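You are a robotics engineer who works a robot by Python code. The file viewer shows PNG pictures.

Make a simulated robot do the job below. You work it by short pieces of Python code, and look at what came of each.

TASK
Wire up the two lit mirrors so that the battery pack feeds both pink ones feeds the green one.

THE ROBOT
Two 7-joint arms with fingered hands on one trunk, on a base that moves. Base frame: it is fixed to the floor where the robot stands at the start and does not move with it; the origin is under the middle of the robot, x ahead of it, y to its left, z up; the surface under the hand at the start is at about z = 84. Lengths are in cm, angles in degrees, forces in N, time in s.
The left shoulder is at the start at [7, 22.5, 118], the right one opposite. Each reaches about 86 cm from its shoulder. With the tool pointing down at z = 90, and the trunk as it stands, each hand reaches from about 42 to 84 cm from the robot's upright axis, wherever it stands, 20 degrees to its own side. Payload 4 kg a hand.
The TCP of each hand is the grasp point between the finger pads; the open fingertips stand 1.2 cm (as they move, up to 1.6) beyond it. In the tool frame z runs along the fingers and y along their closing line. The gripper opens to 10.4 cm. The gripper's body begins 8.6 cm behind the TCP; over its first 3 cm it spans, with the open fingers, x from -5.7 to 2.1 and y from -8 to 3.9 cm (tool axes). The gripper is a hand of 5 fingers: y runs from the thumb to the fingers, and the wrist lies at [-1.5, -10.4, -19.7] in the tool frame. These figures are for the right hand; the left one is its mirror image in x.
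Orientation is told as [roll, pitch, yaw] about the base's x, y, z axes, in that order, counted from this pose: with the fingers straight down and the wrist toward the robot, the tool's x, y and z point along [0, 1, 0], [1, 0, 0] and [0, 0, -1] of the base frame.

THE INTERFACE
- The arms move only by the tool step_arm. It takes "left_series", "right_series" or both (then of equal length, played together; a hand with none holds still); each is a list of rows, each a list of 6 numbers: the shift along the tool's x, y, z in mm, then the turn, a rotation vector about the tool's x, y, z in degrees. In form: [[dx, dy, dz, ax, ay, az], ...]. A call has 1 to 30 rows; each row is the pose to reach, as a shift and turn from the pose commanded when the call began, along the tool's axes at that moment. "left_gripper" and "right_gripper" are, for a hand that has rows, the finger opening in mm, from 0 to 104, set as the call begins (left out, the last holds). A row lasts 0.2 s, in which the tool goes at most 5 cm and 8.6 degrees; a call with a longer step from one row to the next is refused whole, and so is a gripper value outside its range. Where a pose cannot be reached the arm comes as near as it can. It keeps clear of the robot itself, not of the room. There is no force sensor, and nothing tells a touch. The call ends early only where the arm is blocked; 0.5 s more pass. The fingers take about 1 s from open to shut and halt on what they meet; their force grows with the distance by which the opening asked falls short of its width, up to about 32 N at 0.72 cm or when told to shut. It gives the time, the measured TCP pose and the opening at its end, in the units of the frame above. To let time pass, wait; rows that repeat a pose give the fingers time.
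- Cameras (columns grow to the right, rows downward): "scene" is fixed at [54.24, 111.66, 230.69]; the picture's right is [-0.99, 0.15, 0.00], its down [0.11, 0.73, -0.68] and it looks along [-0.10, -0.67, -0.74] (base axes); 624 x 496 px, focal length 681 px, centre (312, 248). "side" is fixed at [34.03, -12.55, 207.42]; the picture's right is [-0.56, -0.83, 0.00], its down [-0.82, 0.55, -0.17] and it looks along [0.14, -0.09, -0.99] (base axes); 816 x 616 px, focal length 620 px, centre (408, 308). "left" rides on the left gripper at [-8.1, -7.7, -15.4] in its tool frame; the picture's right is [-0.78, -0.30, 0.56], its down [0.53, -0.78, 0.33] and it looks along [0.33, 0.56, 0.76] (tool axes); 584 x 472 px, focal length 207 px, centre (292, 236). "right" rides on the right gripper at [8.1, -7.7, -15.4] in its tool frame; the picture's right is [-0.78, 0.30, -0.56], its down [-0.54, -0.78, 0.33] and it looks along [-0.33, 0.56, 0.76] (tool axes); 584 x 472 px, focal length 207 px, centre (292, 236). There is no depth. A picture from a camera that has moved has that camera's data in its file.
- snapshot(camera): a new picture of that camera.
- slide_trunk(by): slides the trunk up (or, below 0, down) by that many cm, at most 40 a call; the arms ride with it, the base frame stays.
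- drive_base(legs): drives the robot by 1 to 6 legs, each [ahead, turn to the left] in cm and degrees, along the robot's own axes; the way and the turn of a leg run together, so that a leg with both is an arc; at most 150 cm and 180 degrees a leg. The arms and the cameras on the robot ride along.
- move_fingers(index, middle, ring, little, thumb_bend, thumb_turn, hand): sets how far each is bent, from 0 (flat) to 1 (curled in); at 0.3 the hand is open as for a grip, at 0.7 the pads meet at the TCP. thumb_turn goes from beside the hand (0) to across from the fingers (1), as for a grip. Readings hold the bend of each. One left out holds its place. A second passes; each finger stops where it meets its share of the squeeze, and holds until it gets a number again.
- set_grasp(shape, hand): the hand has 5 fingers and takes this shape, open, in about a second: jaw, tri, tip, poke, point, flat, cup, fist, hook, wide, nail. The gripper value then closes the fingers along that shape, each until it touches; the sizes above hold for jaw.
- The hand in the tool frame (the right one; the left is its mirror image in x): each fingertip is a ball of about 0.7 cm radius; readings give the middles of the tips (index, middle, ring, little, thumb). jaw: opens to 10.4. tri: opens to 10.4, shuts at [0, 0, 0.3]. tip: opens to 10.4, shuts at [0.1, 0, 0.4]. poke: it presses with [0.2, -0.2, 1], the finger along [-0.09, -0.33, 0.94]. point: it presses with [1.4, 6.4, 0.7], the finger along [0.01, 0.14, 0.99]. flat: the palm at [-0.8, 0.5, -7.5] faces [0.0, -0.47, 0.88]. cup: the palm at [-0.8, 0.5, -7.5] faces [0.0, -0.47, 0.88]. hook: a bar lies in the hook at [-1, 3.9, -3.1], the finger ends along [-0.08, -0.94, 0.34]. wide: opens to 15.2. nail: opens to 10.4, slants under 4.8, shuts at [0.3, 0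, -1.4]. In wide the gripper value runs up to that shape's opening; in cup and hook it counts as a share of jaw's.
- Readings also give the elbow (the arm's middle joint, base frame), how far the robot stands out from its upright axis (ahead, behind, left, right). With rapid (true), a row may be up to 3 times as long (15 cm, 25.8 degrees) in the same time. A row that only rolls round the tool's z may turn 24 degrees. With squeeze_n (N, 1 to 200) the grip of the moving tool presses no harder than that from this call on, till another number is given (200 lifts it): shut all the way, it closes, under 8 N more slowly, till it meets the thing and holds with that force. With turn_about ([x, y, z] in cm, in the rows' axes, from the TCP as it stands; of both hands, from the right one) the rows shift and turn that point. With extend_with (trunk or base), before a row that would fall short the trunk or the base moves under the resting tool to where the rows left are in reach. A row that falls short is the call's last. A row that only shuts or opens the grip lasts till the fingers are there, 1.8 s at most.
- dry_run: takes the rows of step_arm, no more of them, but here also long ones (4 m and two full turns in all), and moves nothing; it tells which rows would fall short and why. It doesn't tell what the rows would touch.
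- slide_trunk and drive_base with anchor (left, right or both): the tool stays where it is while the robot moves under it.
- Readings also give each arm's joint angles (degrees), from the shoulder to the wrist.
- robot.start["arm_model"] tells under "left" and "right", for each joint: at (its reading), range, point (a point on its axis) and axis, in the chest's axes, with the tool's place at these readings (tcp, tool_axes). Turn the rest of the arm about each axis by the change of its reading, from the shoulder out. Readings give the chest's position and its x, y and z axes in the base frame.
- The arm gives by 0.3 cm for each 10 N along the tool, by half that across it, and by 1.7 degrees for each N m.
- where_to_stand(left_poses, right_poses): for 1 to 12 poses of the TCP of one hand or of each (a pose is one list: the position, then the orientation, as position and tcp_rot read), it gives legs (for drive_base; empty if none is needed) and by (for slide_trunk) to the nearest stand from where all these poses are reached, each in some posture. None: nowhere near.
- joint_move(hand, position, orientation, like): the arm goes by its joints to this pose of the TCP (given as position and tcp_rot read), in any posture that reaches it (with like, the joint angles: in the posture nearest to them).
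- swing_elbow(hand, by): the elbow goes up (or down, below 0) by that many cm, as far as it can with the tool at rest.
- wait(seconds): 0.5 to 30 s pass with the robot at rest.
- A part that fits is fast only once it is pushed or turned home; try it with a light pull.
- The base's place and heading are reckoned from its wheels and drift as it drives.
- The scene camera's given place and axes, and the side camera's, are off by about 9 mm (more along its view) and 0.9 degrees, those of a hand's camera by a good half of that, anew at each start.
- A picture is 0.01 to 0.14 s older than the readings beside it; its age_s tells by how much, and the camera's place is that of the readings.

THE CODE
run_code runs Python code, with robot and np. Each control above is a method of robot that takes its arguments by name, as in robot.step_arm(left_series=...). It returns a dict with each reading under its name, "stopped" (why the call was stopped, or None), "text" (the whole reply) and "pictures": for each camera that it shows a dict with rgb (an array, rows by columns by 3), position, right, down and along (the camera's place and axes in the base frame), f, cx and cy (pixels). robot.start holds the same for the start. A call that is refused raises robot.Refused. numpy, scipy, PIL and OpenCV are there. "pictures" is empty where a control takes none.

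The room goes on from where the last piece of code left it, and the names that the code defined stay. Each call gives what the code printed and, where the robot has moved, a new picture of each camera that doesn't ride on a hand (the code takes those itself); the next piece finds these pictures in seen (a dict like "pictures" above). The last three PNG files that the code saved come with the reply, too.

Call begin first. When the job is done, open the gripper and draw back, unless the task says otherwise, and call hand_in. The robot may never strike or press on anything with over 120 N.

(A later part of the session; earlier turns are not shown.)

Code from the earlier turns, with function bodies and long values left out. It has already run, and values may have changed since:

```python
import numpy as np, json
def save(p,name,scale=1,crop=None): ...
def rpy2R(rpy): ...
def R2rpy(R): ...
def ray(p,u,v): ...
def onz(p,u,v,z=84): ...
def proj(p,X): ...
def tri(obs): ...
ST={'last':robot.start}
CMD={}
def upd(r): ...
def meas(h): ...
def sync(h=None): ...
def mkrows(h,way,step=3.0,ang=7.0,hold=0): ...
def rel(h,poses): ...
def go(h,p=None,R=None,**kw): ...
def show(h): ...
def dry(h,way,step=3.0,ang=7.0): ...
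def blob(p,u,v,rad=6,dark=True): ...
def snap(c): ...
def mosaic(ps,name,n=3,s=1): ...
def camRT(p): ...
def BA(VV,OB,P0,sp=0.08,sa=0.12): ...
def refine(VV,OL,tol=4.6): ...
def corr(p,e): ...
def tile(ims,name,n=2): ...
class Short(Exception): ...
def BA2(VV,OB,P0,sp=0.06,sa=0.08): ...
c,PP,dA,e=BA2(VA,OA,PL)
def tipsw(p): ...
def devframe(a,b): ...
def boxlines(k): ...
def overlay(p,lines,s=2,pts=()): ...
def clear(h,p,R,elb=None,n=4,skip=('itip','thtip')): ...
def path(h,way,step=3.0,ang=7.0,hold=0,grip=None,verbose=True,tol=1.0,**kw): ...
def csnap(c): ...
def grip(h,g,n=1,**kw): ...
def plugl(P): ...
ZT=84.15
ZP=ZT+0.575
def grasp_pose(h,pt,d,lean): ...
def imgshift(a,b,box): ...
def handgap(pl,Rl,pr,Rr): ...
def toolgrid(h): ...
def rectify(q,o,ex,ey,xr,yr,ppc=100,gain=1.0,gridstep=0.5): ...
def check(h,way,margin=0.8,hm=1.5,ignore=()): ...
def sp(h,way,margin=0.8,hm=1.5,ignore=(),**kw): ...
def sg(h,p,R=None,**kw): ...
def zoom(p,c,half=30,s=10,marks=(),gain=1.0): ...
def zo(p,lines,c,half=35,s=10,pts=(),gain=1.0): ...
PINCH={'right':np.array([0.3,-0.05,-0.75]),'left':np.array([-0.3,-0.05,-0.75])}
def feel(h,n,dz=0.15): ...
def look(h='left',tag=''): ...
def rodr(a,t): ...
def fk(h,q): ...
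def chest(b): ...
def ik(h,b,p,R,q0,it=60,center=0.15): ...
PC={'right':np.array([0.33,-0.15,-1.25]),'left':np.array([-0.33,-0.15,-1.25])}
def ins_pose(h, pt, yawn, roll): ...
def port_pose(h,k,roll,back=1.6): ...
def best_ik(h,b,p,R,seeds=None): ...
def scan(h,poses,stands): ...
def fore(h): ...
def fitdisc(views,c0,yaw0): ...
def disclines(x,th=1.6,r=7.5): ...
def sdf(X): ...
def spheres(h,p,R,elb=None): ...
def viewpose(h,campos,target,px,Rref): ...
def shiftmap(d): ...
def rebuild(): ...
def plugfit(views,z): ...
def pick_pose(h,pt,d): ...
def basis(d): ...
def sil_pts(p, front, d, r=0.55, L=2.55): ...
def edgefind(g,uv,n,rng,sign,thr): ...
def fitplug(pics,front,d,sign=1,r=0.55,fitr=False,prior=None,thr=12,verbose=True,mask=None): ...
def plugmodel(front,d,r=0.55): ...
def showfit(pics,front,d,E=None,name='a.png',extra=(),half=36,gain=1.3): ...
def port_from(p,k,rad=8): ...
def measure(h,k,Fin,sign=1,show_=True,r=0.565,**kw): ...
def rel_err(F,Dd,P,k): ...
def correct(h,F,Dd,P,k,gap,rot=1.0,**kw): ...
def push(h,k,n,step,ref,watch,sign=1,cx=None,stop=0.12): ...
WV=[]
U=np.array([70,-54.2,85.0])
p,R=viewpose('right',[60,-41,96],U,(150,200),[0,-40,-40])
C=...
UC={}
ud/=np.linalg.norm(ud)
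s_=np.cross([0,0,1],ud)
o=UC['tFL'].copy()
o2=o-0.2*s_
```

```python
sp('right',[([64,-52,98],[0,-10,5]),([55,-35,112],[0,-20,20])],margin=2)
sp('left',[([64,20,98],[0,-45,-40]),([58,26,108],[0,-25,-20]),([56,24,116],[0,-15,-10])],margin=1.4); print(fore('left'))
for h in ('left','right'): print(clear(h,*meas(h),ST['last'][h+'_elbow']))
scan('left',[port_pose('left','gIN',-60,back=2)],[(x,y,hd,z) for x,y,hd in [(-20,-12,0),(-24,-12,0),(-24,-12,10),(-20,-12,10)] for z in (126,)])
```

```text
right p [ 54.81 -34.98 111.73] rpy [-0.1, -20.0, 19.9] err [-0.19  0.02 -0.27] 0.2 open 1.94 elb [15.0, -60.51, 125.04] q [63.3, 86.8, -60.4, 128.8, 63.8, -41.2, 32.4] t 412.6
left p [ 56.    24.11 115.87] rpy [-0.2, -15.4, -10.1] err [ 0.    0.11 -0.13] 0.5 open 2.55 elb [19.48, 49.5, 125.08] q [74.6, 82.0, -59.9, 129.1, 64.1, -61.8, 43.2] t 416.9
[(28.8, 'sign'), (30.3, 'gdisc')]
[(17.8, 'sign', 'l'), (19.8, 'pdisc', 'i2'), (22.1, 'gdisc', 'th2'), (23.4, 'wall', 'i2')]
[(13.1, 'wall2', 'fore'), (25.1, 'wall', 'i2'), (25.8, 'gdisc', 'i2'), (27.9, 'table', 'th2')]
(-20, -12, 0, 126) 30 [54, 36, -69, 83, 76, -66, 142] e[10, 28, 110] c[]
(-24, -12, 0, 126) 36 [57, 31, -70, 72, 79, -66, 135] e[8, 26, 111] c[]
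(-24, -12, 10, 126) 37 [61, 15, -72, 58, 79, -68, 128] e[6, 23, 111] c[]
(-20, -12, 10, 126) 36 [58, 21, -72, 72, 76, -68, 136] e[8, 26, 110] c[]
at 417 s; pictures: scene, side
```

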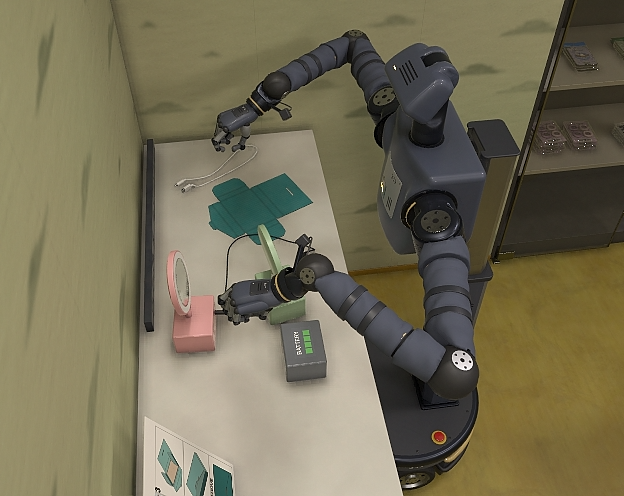

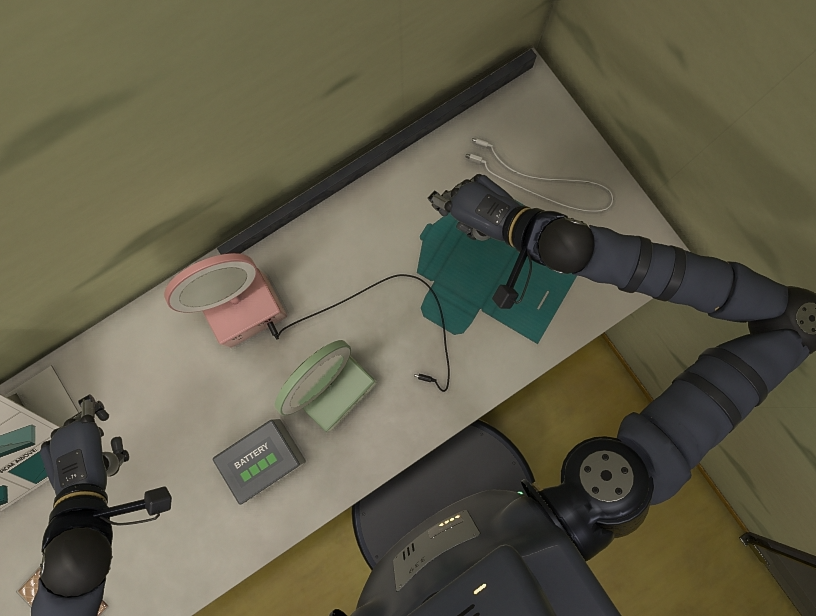

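```python
r=upd(robot.drive_base(legs=[[0,12],[-27,0],[0,-7]])); sync(); show('left'); show('right'); print(r['robot x, y, heading'])
GV=[]
for p_,r_ in [([38,-22,95],[0,-35,25]),([38,-20,91],[0,0,-10]),([37,-17,90],[0,0,-45])]:
    sg('right',p_,r_,margin=1.5,hold=2); print(fore('right')); GV.append(csnap('right'))
mosaic(GV,'a.png',3); tile([zo(x,[],[37.5,-18,84.7],36,8,gain=1.3) for x in GV],'b.png',3)
```

```text
left p [ 27.42  23.41 115.88] rpy [0.0, -15.4, -5.3] err [0. 0. 0.] 0.0 open 2.55 elb [-10.9, 45.67, 125.18] q [74.4, 82.0, -59.9, 129.1, 63.9, -61.7, 43.3] t 420.6
right p [ 31.28 -35.76 111.75] rpy [-0.1, -20.1, 24.8] err [0. 0. 0.] 0.0 open 1.94 elb [-6.37, -64.49, 125.02] q [63.3, 86.8, -60.3, 128.8, 64.1, -41.3, 32.3] t 420.6
[-20.91, -9.9, 4.0]
right p [ 37.92 -21.73  95.29] rpy [0.1, -34.9, 25.1] err [-0.08  0.27  0.29] 0.2 open 1.94 elb [2.54, -56.31, 108.65] q [34.5, 53.2, -60.5, 113.4, -8.3, -33.9, 69.8] t 422.8
[(17.5, 'wall2'), (29.0, 'gbox')]
right p [ 37.78 -19.76  91.01] rpy [0.0, 0.2, -10.0] err [-0.22  0.24  0.01] 0.2 open 1.94 elb [11.66, -45.68, 106.98] q [48.3, 30.8, -61.6, 100.7, 21.4, -86.9, 69.9] t 425.0
[(18.8, 'gdisc'), (21.6, 'table')]
right p [ 36.94 -16.8   89.95] rpy [0.1, 0.0, -44.9] err [-0.06  0.2  -0.05] 0.1 open 1.94 elb [12.92, -36.93, 104.65] q [47.6, 14.3, -60.2, 88.6, 9.9, -110.0, 96.6] t 426.6
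[(15.1, 'gdisc'), (18.0, 'gstem')]
at 427 s; pictures: scene, side, a.png, b.png
```

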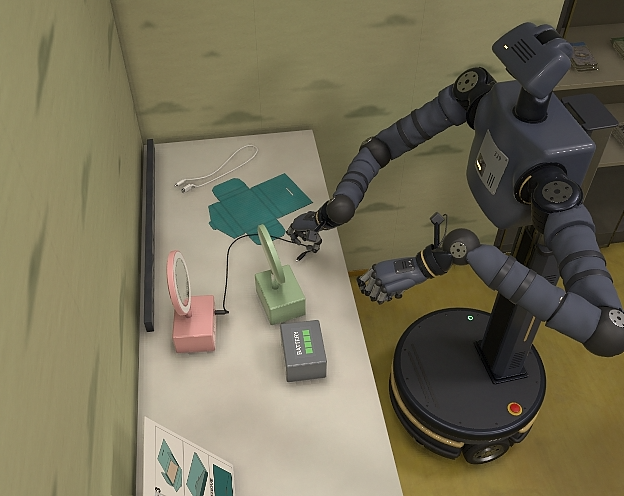

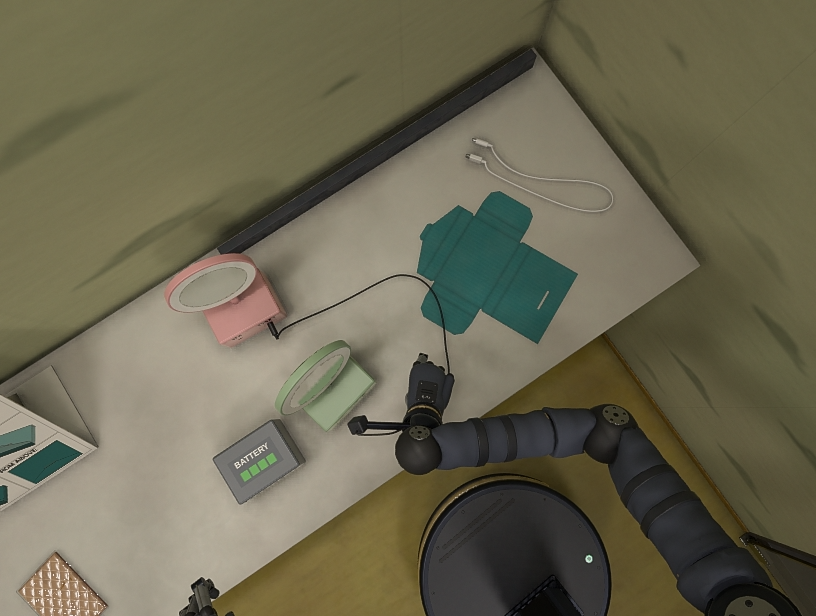

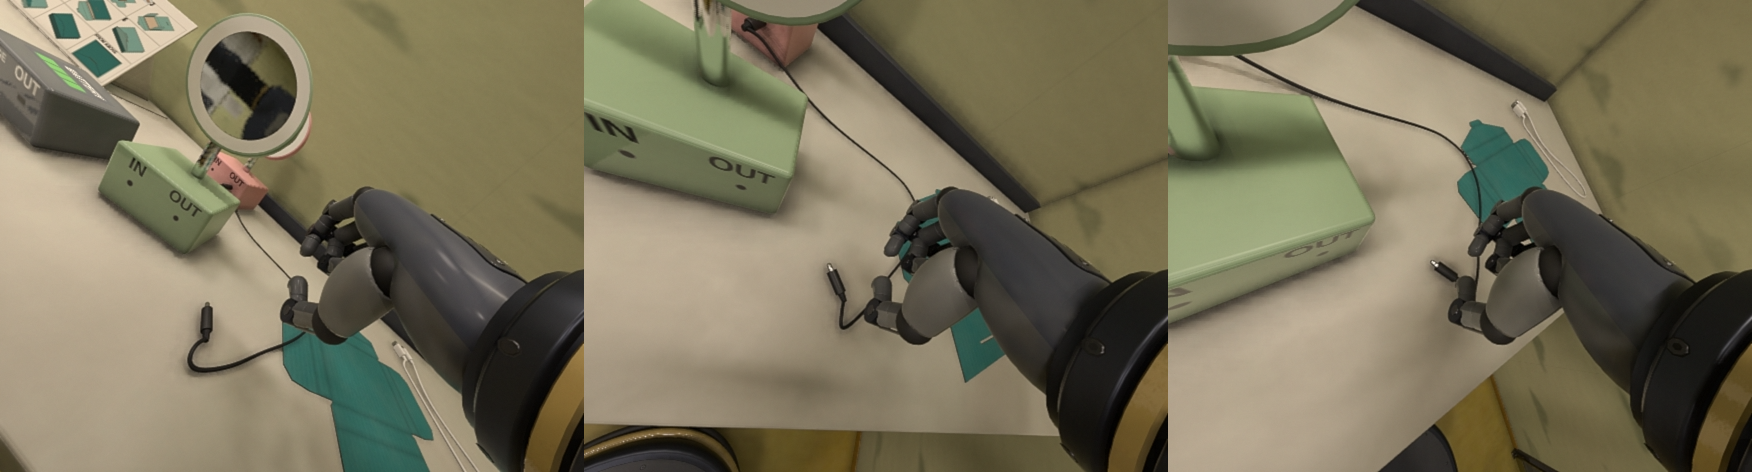

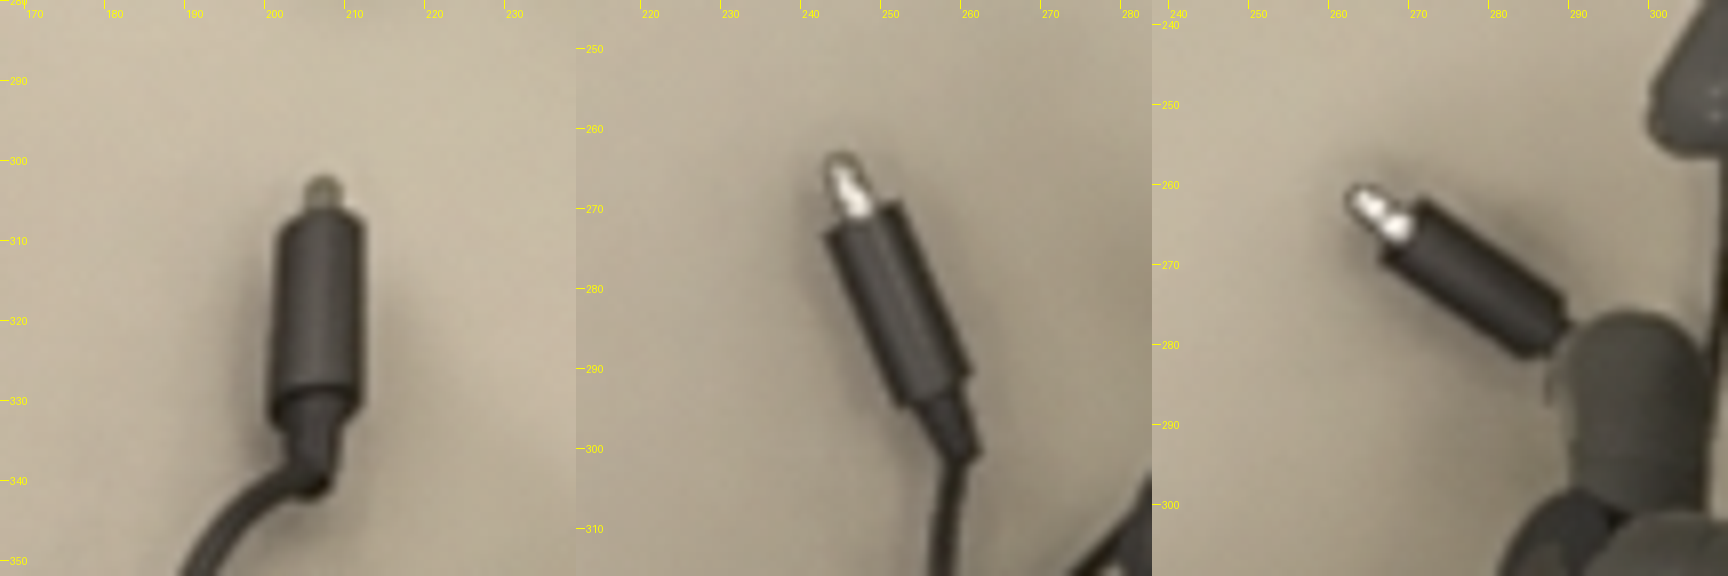

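```python
def locate(seeds,pics):
    out={}
    for k,o in seeds.items():
        ob=[(pics[i],*(blob(pics[i],u,v,rad=rd)+0.5)) for i,u,v,rd in o]; X,e=tri(ob); print(k,X,X-PP[k],e); out[k]=X
    return out
N=locate({'gIN':[(0,130,183,6),(1,44,154,12)],'gOUT':[(0,175,218,6),(1,157,187,9)]},GV)
sh=(N['gIN']+N['gOUT']-PP['gIN']-PP['gOUT'])/2; sh[2]=0; shiftmap(sh); print(sh)
front,d=plugfit([(GV[0],[(207.3,309),(206.3,331.2),(206,340)]),(GV[1],[(248,271),(257,293),(260.3,301.3)])],ZP)
def descend(h,front,d,at=1.5,z0=0.5):
    g=front-at*d; g[2]=ZT; p,R=pick_pose(h,g,d); print(p,R2rpy(R))
    sg(h,p+[0,0,2.5],R,margin=0.5,ignore=('table',))
    off=meas(h)[0]-CMD[h][0]
    sg(h,p-0.7*off+[0,0,z0],R,step=0.8,hold=2,margin=0.5,ignore=('table',)); return g
g=descend('right',front,d); pc=csnap('right'); q=feel('right',3)
tile([zo(x,plugmodel(front,d),g,pts=tipsw(x)[[0,4]],gain=1.4) for x in (pc,q)],'a.png')
```

```text
gIN [39.91 -1.01 88.19] [0.4  0.06 0.11] [array([-0.2, -0.1]), array([ 0.5, -0. ])]
gOUT [41.2  -7.28 88.19] [0.33 0.04 0.1 ] [array([-0.2, -0. ]), array([ 0.3, -0.1])]
[0.37 0.05 0.  ]
[ 38.52 -17.7   36.56 -19.39  35.88 -19.99]
[ 38.4  -17.78  36.46 -19.42  35.74 -20.02]
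front [ 38.45 -17.75  84.73] dir 40.520082463018994 len [2.57 0.92]
[ 37.11 -18.96  83.4 ] [  0.     0.   -49.48]
right p [ 37.09 -18.82  85.87] rpy [-0.1, 0.0, -49.2] err [-0.02  0.14 -0.03] 0.3 open 1.94 elb [11.82, -37.48, 104.0] q [45.0, 15.4, -60.9, 84.2, 9.0, -105.8, 100.5] t 427.5
right p [ 37.14 -18.73  84.08] rpy [-0.2, 0.0, -49.2] err [0.01 0.32 0.16] 0.3 open 1.94 elb [11.37, -37.43, 102.96] q [43.7, 14.9, -61.4, 81.9, 8.0, -103.3, 101.1] t 428.5
83.77 [ 37.09 -18.8   83.83] dz 0.06 [0.32, 1.72, -1.36] [0.33, -1.72, -1.52] idx [-0.   -0.07] th [-0.23  0.1 ]
83.62 [ 37.03 -18.8   83.57] dz -0.05 [0.32, 1.72, -1.36] [0.33, -1.72, -1.52] idx [-0.13  0.06] th [-0.15 -0.04]
83.47 [ 37.11 -18.85  83.51] dz 0.04 [0.32, 1.72, -1.36] [0.33, -1.72, -1.52] idx [ 0.16 -0.18] th [-0.22 -0.04]
at 430 s; pictures: scene, side, a.png
```

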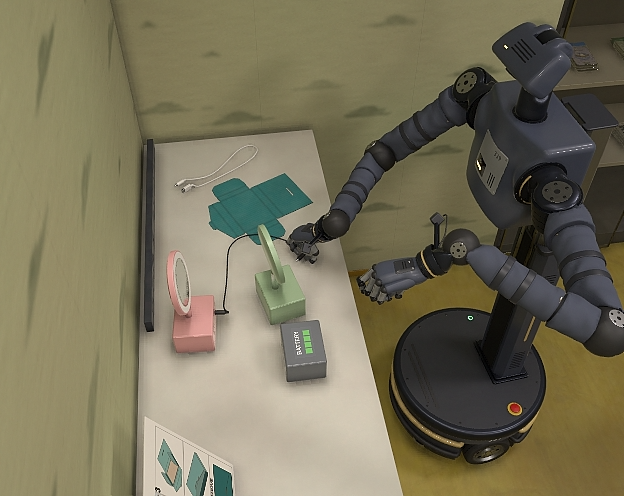

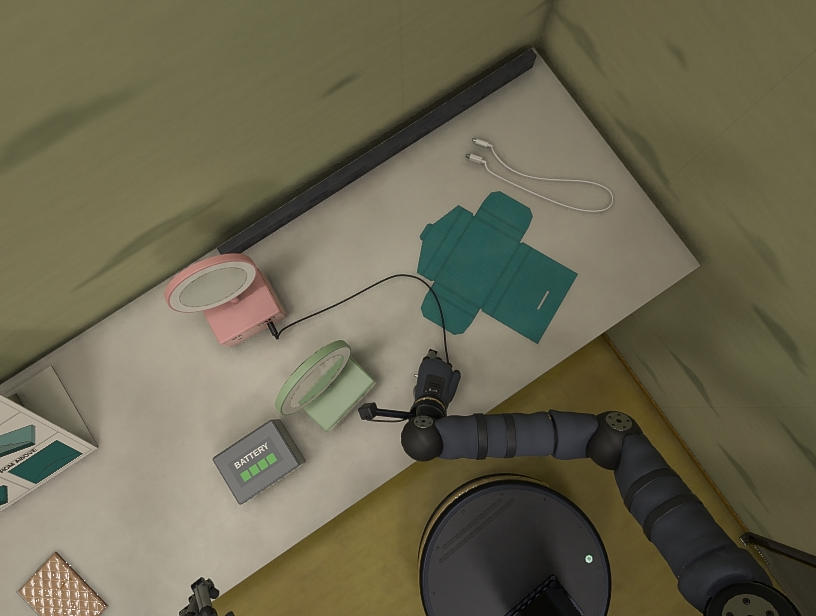

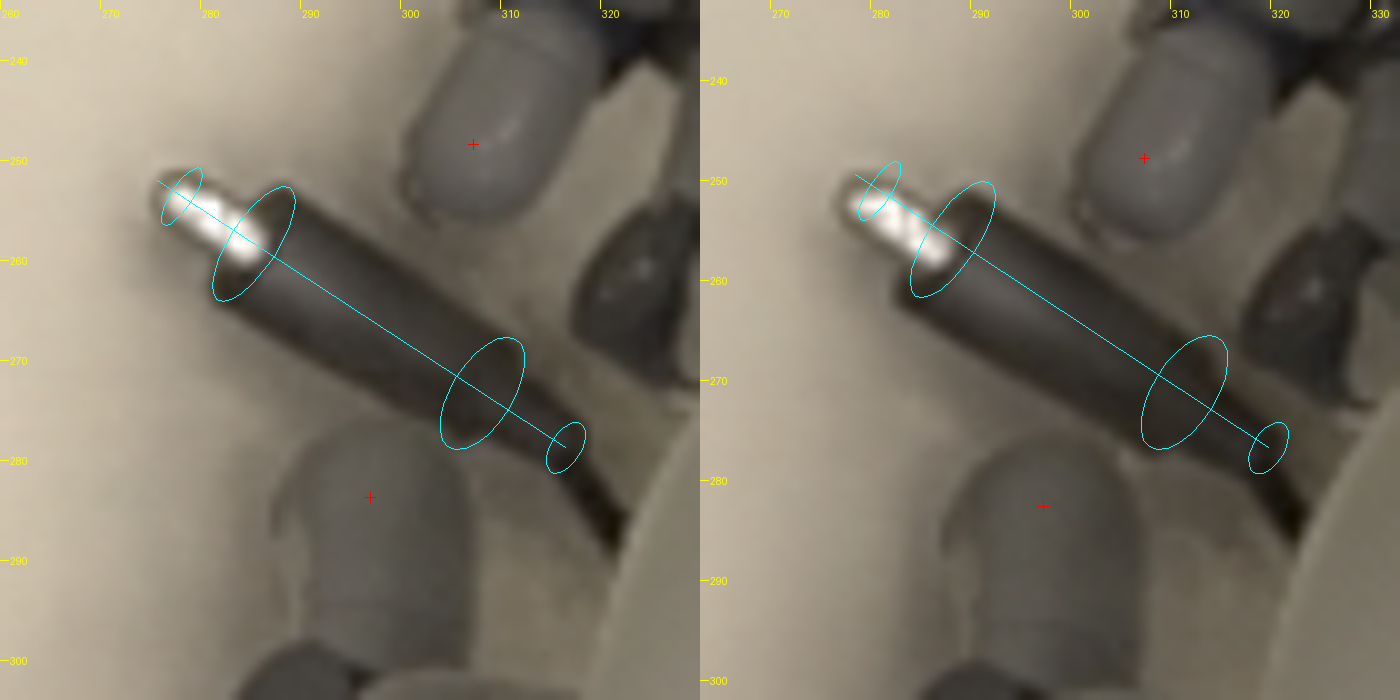

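```python
for pt,a_ in (([36,-15,ZT],200),([36,-16,ZT],210),([35,-14,ZT],210)):
    dd=np.array([np.cos(np.radians(a_)),np.sin(np.radians(a_)),0]); p,R=pick_pose('left',pt,dd)
    print(pt,a_,clear('left',p,R,n=3,skip=('itip','thtip','i2','th2')),best_ik('left',[-20.9,-9.9,4,125.8],p,R,[[90,30,-95,100,60,-70,60]]))
    p,R=pick_pose('right',pt,dd); print('   R',clear('right',p,R,n=3,skip=('itip','thtip','i2','th2')),best_ik('right',[-20.9,-9.9,4,125.8],p,R,[[70,50,-70,100,90,-60,-60]]))
go('right',CMD['right'][0]-0.1*CMD['right'][1][:,1]+[0,0,-0.17],hold=1)
ims=[]
grip('right',0,squeeze_n=5); grip('right',0,n=2)
go('right',CMD['right'][0]+[0,0,2.4],step=0.8,hold=2); look('right','up'); tile(ims,'a.png')
```

```text
[36, -15, 84.15] 200 [(2.0, 'gbox', 'palm2'), (2.3, 'table', 'm'), (7.1, 'gdisc', 'palm1')] [(np.float64(30.481613641675075), array([ 62.31,   7.48, -85.18,  60.31,  82.42, -43.45, -28.45]), array([ 13.55,  17.41, 110.63]))]
   R [(1.3, 'gbox', 'palmL'), (2.3, 'table', 'm'), (9.2, 'gdisc', 'palmL')] [(np.float64(41.876333221469224), array([ 57.67,  20.83, -68.12,  54.55,  97.81, -73.12, -84.55]), array([ 15.28, -39.93, 109.59]))]
[36, -16, 84.15] 210 [(2.3, 'table', 'm'), (2.7, 'gbox', 'palm2'), (8.2, 'gdisc', 'palm1')] [(np.float64(30.587766399044973), array([ 62.86,   7.59, -88.08,  64.34,  70.76, -40.31,  -7.51]), array([ 13.64,  17.47, 110.82]))]
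   R [(1.9, 'gbox', 'palmL'), (2.3, 'table', 'm'), (9.3, 'gdisc', 'palm1')] [(np.float64(35.28864686565454), array([ 59.85,  18.15, -69.53,  47.93,  99.75, -79.71, -95.96]), array([ 16.13, -38.37, 110.37]))]
[35, -14, 84.15] 210 [(1.7, 'gbox', 'palmL'), (2.3, 'table', 'm'), (8.5, 'gdisc', 'palm1')] [(np.float64(34.84549433142984), array([ 62.89,  11.85, -88.95,  69.73,  69.65, -39.99,  -5.45]), array([ 13.23,  19.89, 110.93]))]
   R [(1.8, 'gbox', 'palmL'), (2.3, 'table', 'm'), (8.5, 'gdisc', 'palm1')] [(np.float64(36.902318737524084), array([ 59.28,  17.59, -70.16,  51.01,  99.12, -78.1 , -92.71]), array([ 16.02, -38.06, 110.04]))]
right p [ 37.04 -18.65  83.35] rpy [-0.2, 0.0, -49.2] err [-0.02  0.33  0.05] 0.3 open 1.95 elb [11.16, -36.79, 102.87] q [43.2, 14.8, -61.6, 81.5, 7.6, -102.6, 101.4] t 431.2
0 open 0.82 idx [0.41, 0.97, -1.4] th [0.34, -1.33, -1.62] mid [-0.92, -0.36, -5.19] [0.75, 0.96, 0.98, 0.99, 0.5, 1.0]
0 open 0.62 idx [0.33, 0.85, -1.32] th [0.21, -1.3, -1.47] mid [-0.93, -0.3, -5.65] [0.75, 0.99, 1.0, 1.0, 0.5, 1.0]
right p [ 36.97 -18.9   85.77] rpy [-0.2, 0.0, -49.2] err [-0.09  0.08  0.07] 0.3 open 0.57 elb [11.63, -37.34, 103.21] q [44.3, 15.3, -60.4, 84.5, 8.3, -105.9, 100.2] t 434.1
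up 0.57 [0.33, 0.85, -1.32] [0.21, -1.3, -1.47] [0.75, 1.0, 1.0, 1.0, 0.5, 1.0]
at 434 s; pictures: scene, side, a.png
```

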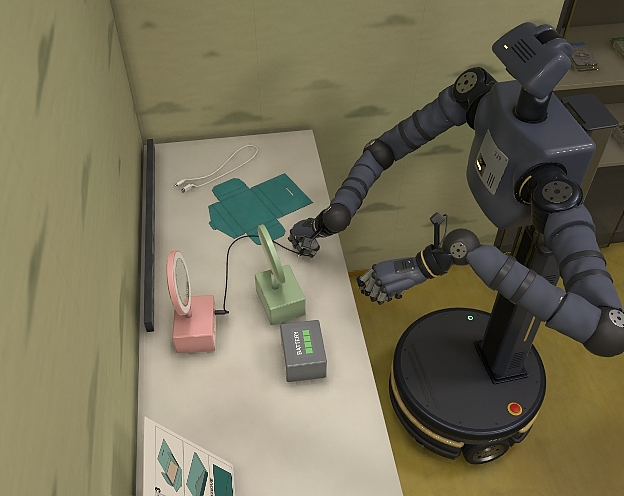

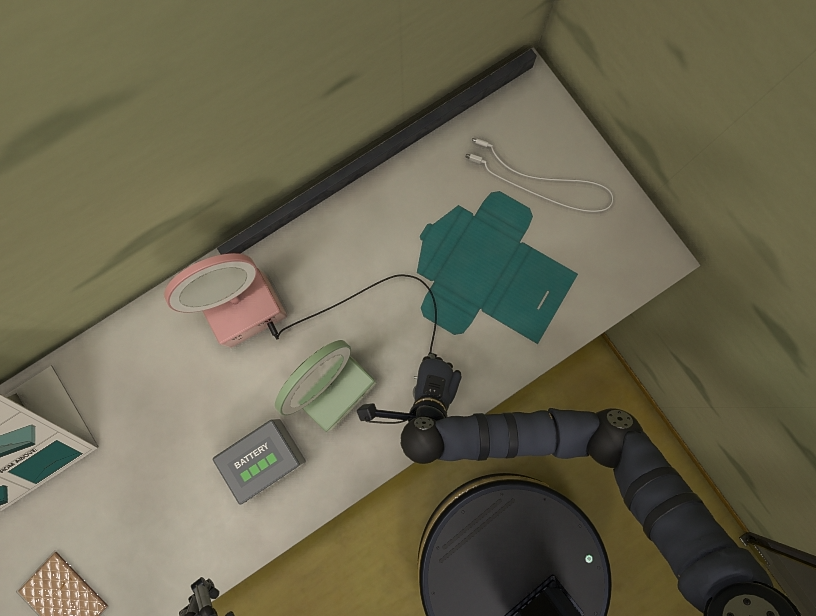

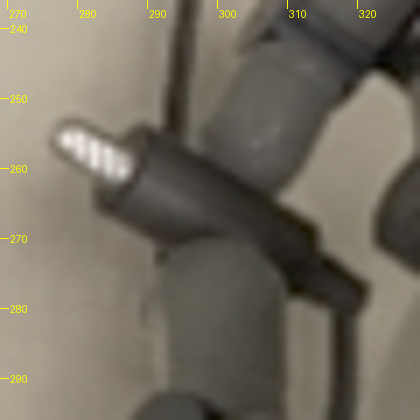

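```python
dd=np.array([np.cos(np.radians(212)),np.sin(np.radians(212)),0]); p,R=pick_pose('right',[35,-15,ZT],dd)
w=[([36.5,-18,86.5],[0,0,10]),([35.5,-16.5,86.5],[0,0,70]),(p+[0,0,2.5],R)]
r=dry('right',w)
if 'every row' in r['text']:
    sp('right',w,margin=1,ignore=('table',),step=1.5,ang=6); print(fore('right')); ims=[]; look('right')
    go('right',p+[0,0,0.1],R,step=0.6,hold=1); grip('right',15); grip('right',24)
    go('right',p+[0,0,5],R,step=1,hold=2); qa=csnap('right'); save(qa,'a.png',2)
```

```text
every row is in reach
right fingertips at the last pose, as now bent (base frame): [[34.4, -14.0, 87.2], [36.1, -14.4, 91.6], [37.6, -13.8, 92.2], [38.7, -13.3, 92.8], [35.7, -15.9, 87.4]]
right p [ 35.15 -14.56  85.93] rpy [0.1, -0.2, 122.1] err [-0.08  0.24  0.03] 0.2 open 0.69 elb [16.7, -40.17, 111.86] q [62.9, 20.6, -74.6, 56.0, 103.8, -78.7, -91.4] t 440.3
[(9.7, 'gdisc'), (14.9, 'gbox')]
 0.69 [0.46, 0.91, -1.43] [0.21, -1.3, -1.47] [0.75, 1.0, 1.0, 1.0, 0.5, 1.0]
right p [ 35.08 -14.59  83.57] rpy [0.1, -0.1, 122.0] err [-0.15  0.21  0.07] 0.1 open 0.7 elb [16.72, -39.17, 110.72] q [61.1, 19.0, -74.5, 52.4, 103.0, -77.6, -94.3] t 441.4
15 open 1.49 idx [0.27, 1.54, -1.39] th [0.23, -1.57, -1.48] mid [-0.86, -0.33, -5.03] [0.73, 0.95, 0.97, 0.98, 0.5, 1.0]
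24 open 2.35 idx [0.22, 1.98, -1.32] th [0.35, -1.99, -1.52] mid [-0.87, -0.36, -4.7] [0.71, 0.93, 0.95, 0.96, 0.5, 1.0]
right p [ 35.03 -14.56  88.41] rpy [0.1, -0.1, 122.0] err [-0.2   0.24  0.01] 0.1 open 2.35 elb [17.19, -40.53, 112.86] q [64.7, 22.3, -74.6, 59.7, 104.5, -79.6, -88.4] t 445.1
at 445 s; pictures: scene, side, a.png
```

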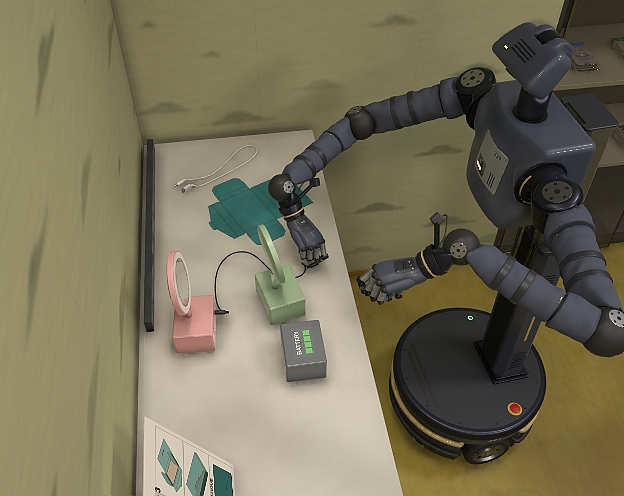

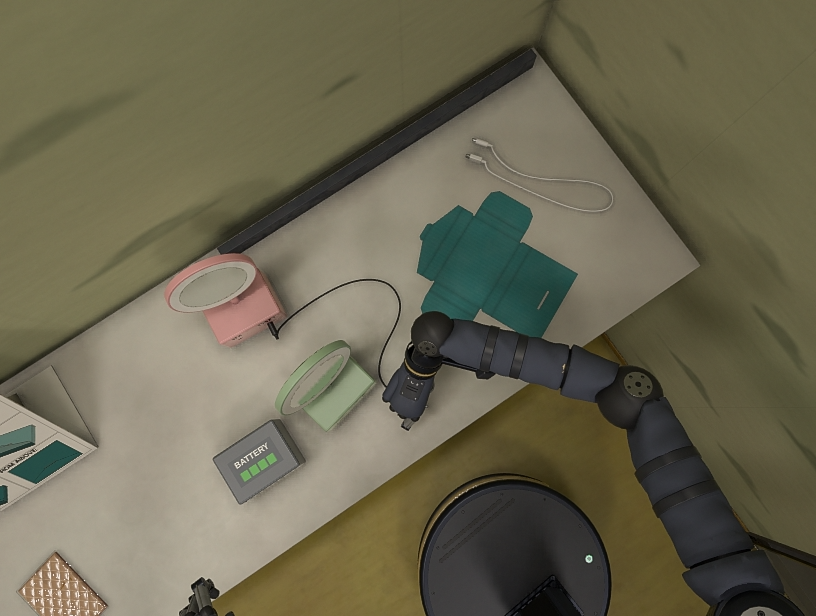

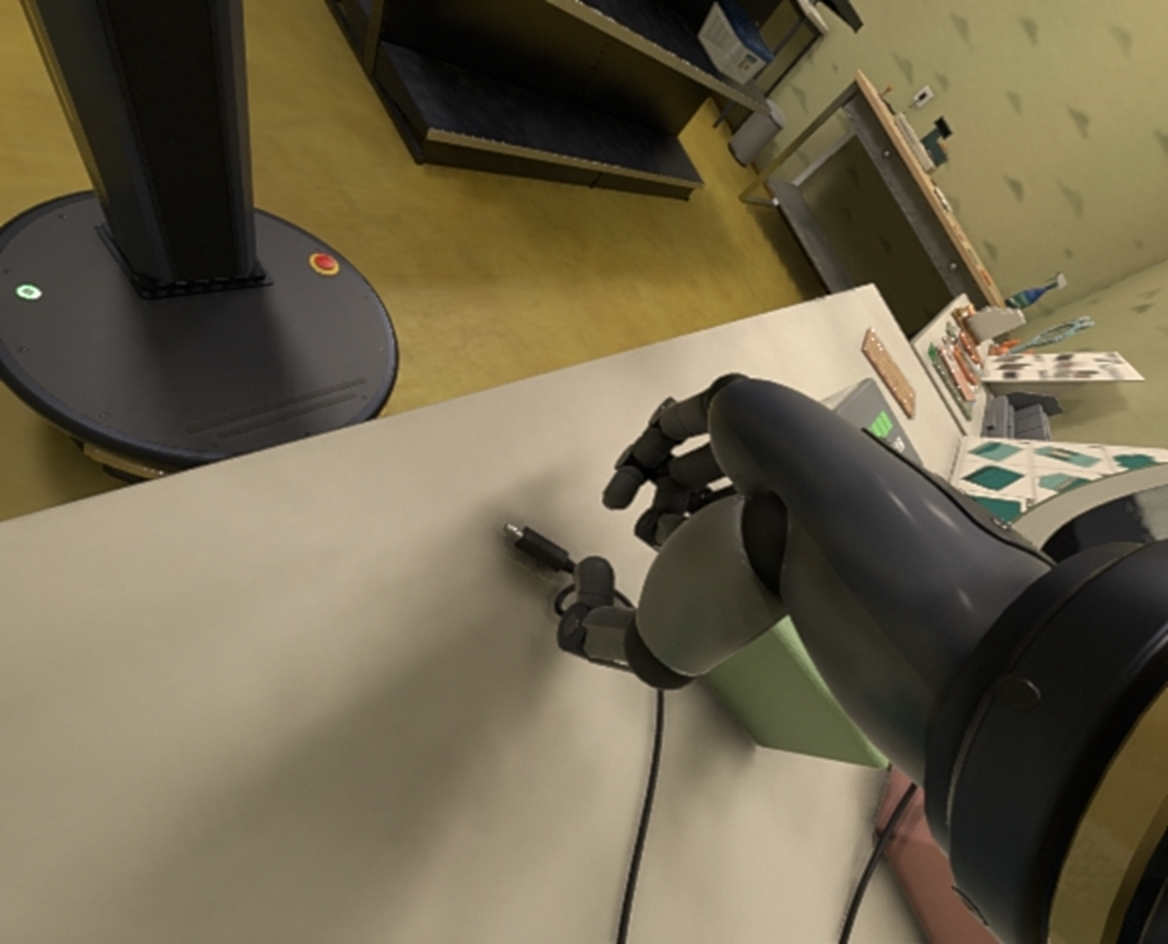

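```python
print('shelf unit',onz(qa,210,81,0),onz(qa,345,99,0),onz(qa,187,38,0))
sp('right',[([35,-18,95],None),([35,-32,100],[0,-15,50]),([33,-42,102],[0,-20,30])],margin=2)
LV=[]
for p_,r_ in [([30,2,104],[0,-10,-30]),([33,-11,93],[0,0,-45]),([36,-18,90],[0,0,-70])]:
    sg('left',p_,r_,margin=1.5,hold=2); print(fore('left')); LV.append(csnap('left'))
mosaic(LV,'a.png',3); tile([zo(x,[],[35,-15,84.7],40,9,gain=1.3) for x in LV[1:]],'b.png',3)
```

```text
shelf unit [-90.47  68.79   0.  ] [-90.48 255.23  -0.  ] [-125.67   70.16    0.  ]
right p [ 32.92 -41.89 101.95] rpy [0.1, -19.8, 30.0] err [-0.08  0.11 -0.05] 0.2 open 2.35 elb [-7.81, -64.65, 125.02] q [48.9, 89.2, -64.7, 114.7, 82.5, -19.1, 0.2] t 449.3
left p [ 29.97   2.11 104.03] rpy [0.0, -9.8, -30.1] err [-0.03  0.11  0.03] 0.2 open 2.55 elb [5.29, 37.66, 117.13] q [67.4, 48.4, -71.3, 122.7, 48.4, -62.1, 42.2] t 451.6
[(26.1, 'gdisc'), (31.2, 'bbox')]
left p [ 32.81 -10.96  93.03] rpy [0.0, -0.2, -45.1] err [-0.19  0.04  0.03] 0.2 open 2.55 elb [12.86, 25.39, 113.32] q [66.1, 22.2, -82.1, 95.0, 52.1, -56.5, 27.0] t 453.5
[(16.0, 'gdisc'), (20.3, 'gstem')]
left p [ 35.83 -18.05  89.83] rpy [-0.1, -0.2, -70.0] err [-0.17 -0.05 -0.17] 0.2 open 2.55 elb [15.2, 17.27, 112.99] q [66.6, 7.0, -82.1, 68.0, 77.4, -49.9, -17.8] t 454.9
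[(9.8, 'gdisc'), (13.3, 'gstem')]
at 455 s; pictures: scene, side, a.png, b.png
```

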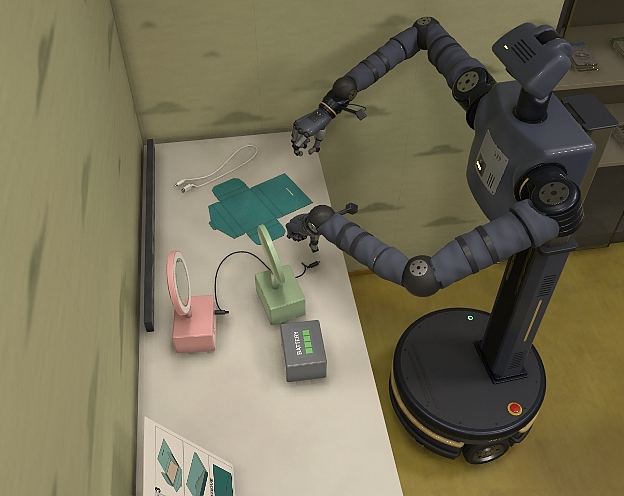

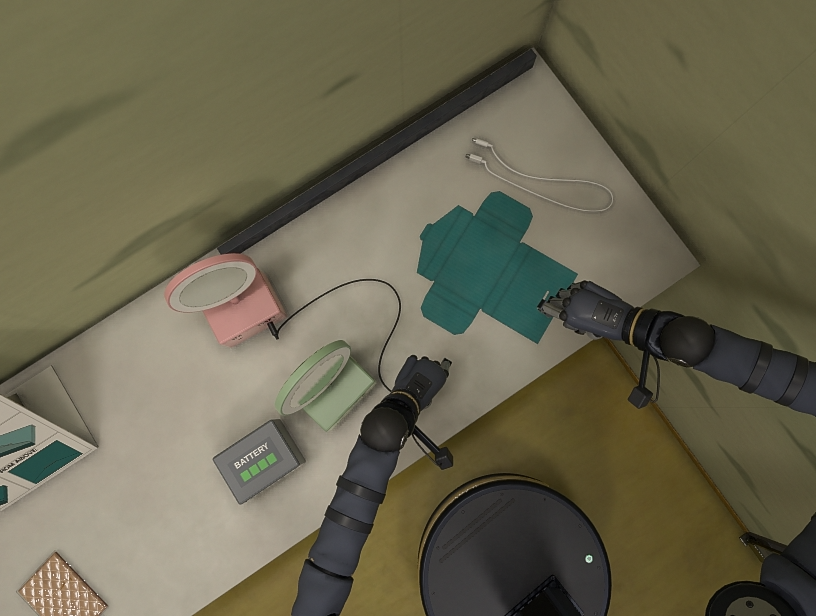

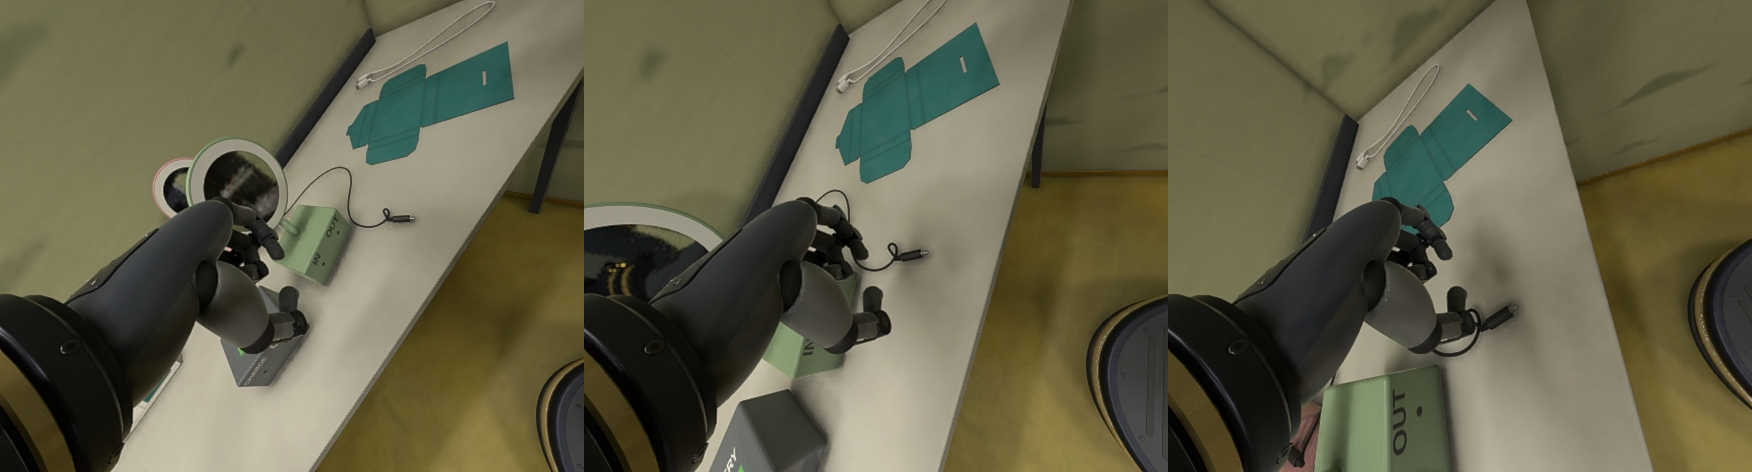

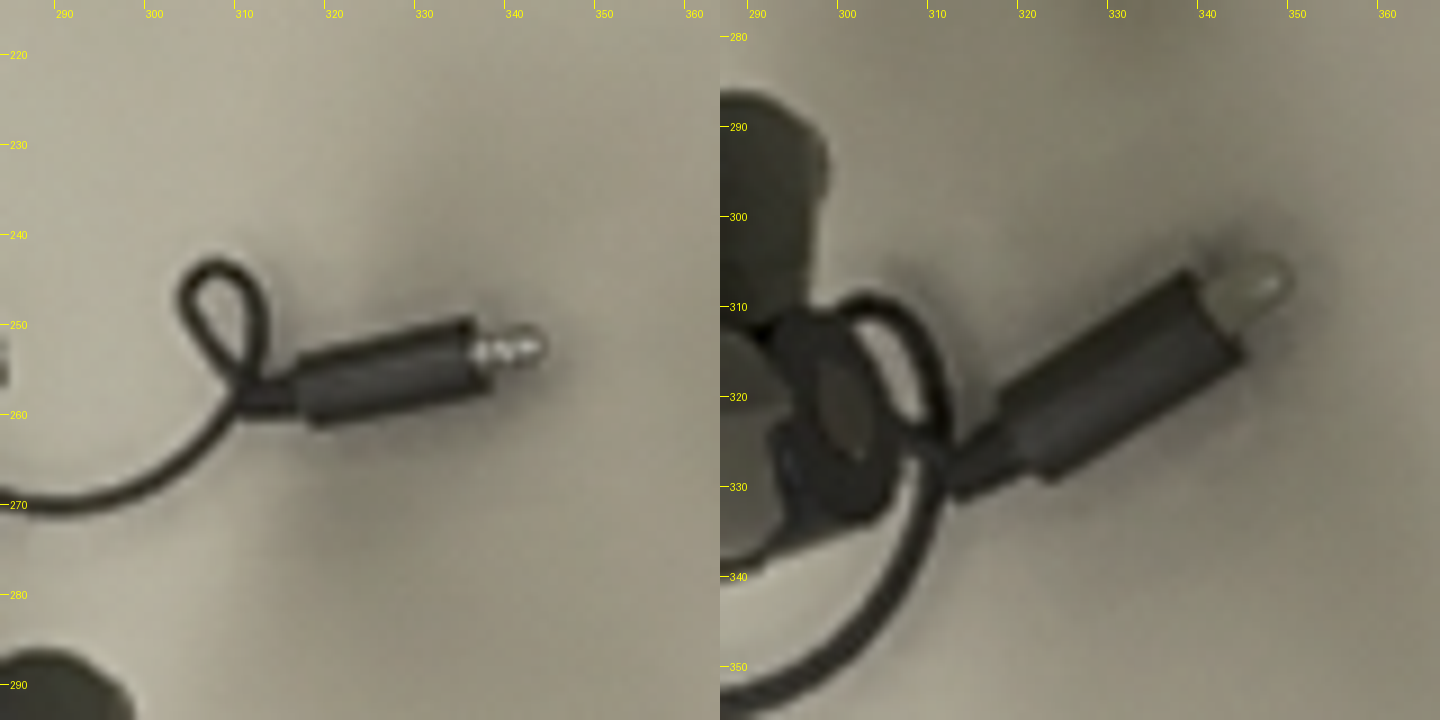

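```python
front,d=plugfit([(LV[1],[(337.3,253.3),(318,257.3),(310.3,258.7)]),(LV[2],[(342,310.7),(321,324.3),(312.3,329)])],ZP)
g=descend('left',front,d); pc=csnap('left'); q=feel('left',3)
tile([zo(x,plugmodel(front,d),g,pts=tipsw(x)[[0,4]],gain=1.6) for x in (pc,q)],'a.png')
```

```text
[ 33.29 -15.46  35.73 -14.32  36.79 -13.85]
[ 33.33 -15.43  35.69 -14.25  36.72 -13.82]
front [ 33.44 -15.37  84.73] dir -155.01209977551758 len [2.67 1.13]
[ 35.1  -14.65  83.4 ] [  0.     0.   -65.01]
left p [ 34.95 -14.84  85.84] rpy [-0.1, -0.1, -65.2] err [-0.15 -0.19 -0.06] 0.2 open 2.55 elb [13.71, 20.1, 111.15] q [63.2, 12.6, -84.9, 72.6, 72.4, -44.8, -11.8] t 455.7
left p [ 35.25 -14.56  83.59] rpy [-0.1, 0.0, -65.3] err [ 0.05 -0.04 -0.35] 0.3 open 2.55 elb [13.14, 19.36, 110.02] q [61.3, 11.4, -85.0, 69.0, 73.0, -43.1, -14.9] t 456.7
83.79 [ 35.29 -14.69  83.61] dz -0.18 [-0.36, 1.97, -1.29] [-0.26, -2.09, -1.52] idx [-0.05 -0.07] th [-0.05 -0.1 ]
83.64 [ 35.06 -14.72  83.48] dz -0.16 [-0.36, 1.97, -1.29] [-0.26, -2.09, -1.52] idx [-0.17 -0.53] th [ 0.25 -0.02]
83.49 [ 35.28 -14.64  83.49] dz -0.0 [-0.36, 1.97, -1.29] [-0.26, -2.09, -1.52] idx [-0.03 -0.28] th [ 0.08 -0.08]
at 458 s; pictures: scene, side, a.png
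```

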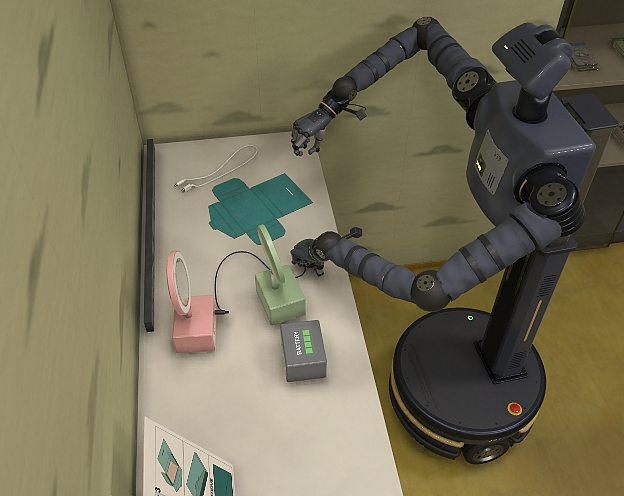

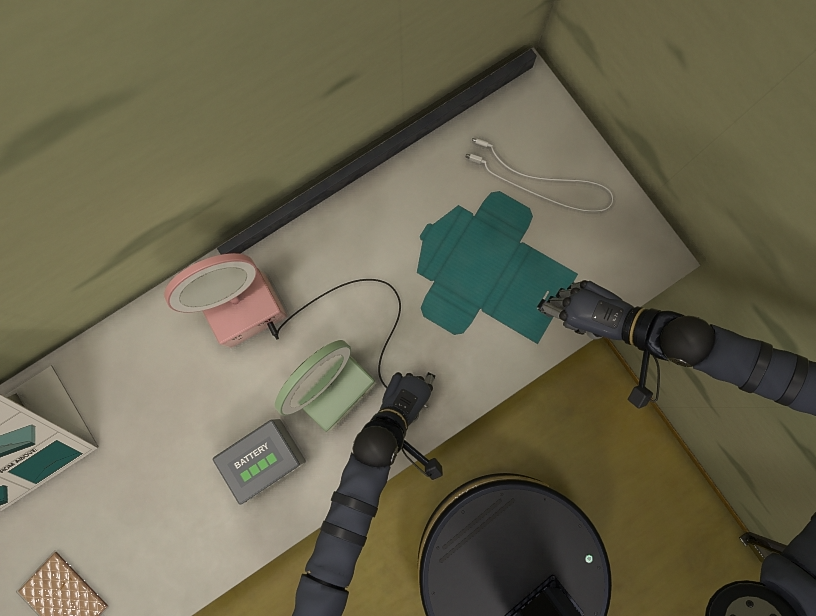

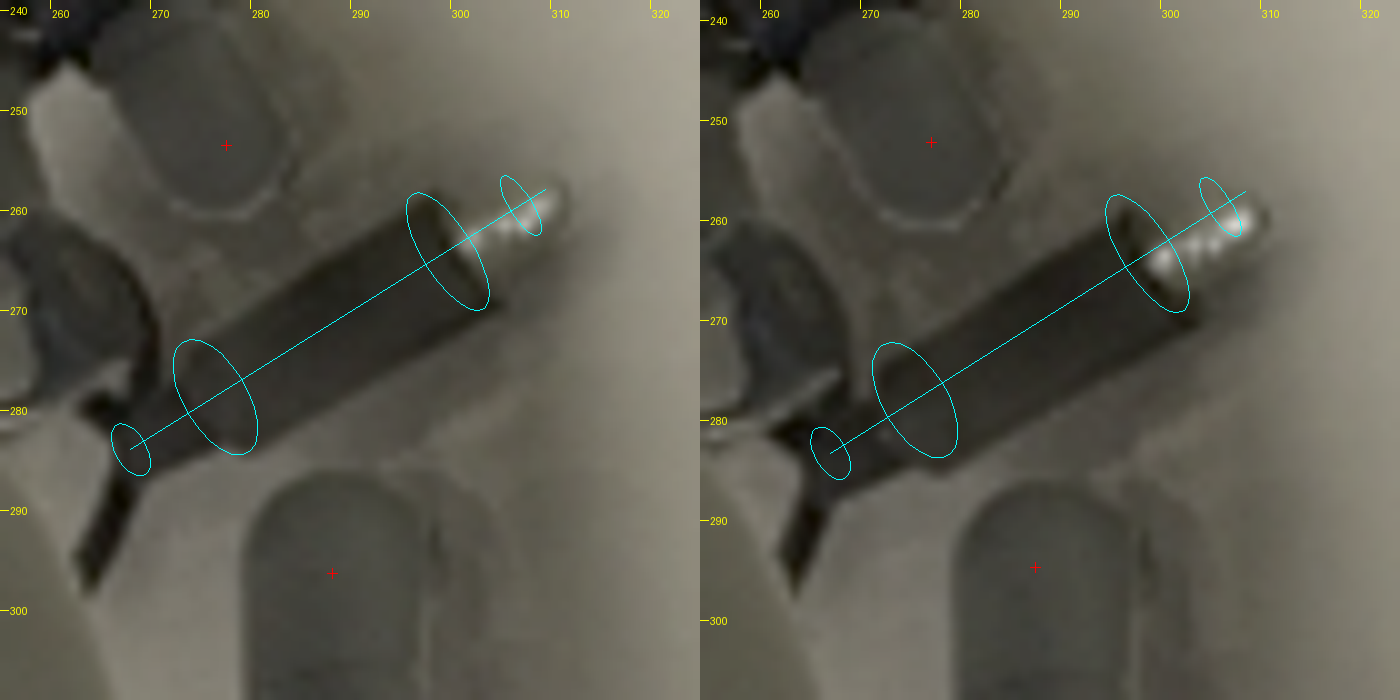

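```python
import inspect
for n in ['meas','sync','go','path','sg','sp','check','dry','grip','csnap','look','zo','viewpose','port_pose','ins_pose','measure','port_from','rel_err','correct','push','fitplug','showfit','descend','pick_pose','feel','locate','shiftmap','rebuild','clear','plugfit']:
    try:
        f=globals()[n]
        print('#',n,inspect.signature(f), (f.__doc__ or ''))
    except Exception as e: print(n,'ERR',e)
show('left');show('right')
print(PP,PC,PINCH)
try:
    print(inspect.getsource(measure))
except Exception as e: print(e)
```

```text
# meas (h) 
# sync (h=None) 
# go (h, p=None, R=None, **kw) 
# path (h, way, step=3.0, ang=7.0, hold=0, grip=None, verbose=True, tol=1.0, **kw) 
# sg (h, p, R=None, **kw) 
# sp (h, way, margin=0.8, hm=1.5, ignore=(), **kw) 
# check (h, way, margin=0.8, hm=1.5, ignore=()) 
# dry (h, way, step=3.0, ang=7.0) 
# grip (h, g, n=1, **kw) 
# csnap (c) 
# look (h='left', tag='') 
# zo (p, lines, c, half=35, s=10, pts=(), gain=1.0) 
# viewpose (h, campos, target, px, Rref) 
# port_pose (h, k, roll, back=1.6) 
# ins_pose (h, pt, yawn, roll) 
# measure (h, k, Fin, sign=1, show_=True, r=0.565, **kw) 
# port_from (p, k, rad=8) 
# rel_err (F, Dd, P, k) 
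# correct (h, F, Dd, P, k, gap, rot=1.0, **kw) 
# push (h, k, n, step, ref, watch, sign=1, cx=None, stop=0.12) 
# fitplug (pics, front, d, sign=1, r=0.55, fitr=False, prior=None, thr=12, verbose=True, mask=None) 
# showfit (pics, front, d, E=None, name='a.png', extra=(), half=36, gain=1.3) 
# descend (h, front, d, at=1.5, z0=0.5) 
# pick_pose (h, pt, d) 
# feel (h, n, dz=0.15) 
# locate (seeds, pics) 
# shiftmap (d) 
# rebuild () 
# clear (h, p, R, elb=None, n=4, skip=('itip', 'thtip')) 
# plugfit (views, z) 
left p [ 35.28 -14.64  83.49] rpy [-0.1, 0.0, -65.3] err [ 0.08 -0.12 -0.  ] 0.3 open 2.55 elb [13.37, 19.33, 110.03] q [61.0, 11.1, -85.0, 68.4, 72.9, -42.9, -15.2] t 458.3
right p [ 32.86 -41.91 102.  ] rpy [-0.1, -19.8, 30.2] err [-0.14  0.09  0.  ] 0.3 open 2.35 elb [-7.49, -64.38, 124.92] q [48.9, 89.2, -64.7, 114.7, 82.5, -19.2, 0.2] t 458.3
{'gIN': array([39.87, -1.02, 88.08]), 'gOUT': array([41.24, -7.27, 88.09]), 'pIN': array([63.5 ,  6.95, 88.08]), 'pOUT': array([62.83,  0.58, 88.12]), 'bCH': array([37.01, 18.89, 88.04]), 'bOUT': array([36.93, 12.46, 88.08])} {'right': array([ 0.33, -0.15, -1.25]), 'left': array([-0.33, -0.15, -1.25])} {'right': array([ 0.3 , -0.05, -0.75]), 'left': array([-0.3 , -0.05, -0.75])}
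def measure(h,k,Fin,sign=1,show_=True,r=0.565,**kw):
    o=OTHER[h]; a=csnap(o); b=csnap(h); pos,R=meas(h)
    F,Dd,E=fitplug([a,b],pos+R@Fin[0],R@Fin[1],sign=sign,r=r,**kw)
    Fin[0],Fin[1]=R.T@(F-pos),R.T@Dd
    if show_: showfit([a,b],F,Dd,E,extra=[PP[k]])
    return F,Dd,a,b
at 458 s; pictures: none, as the robot has not moved
```

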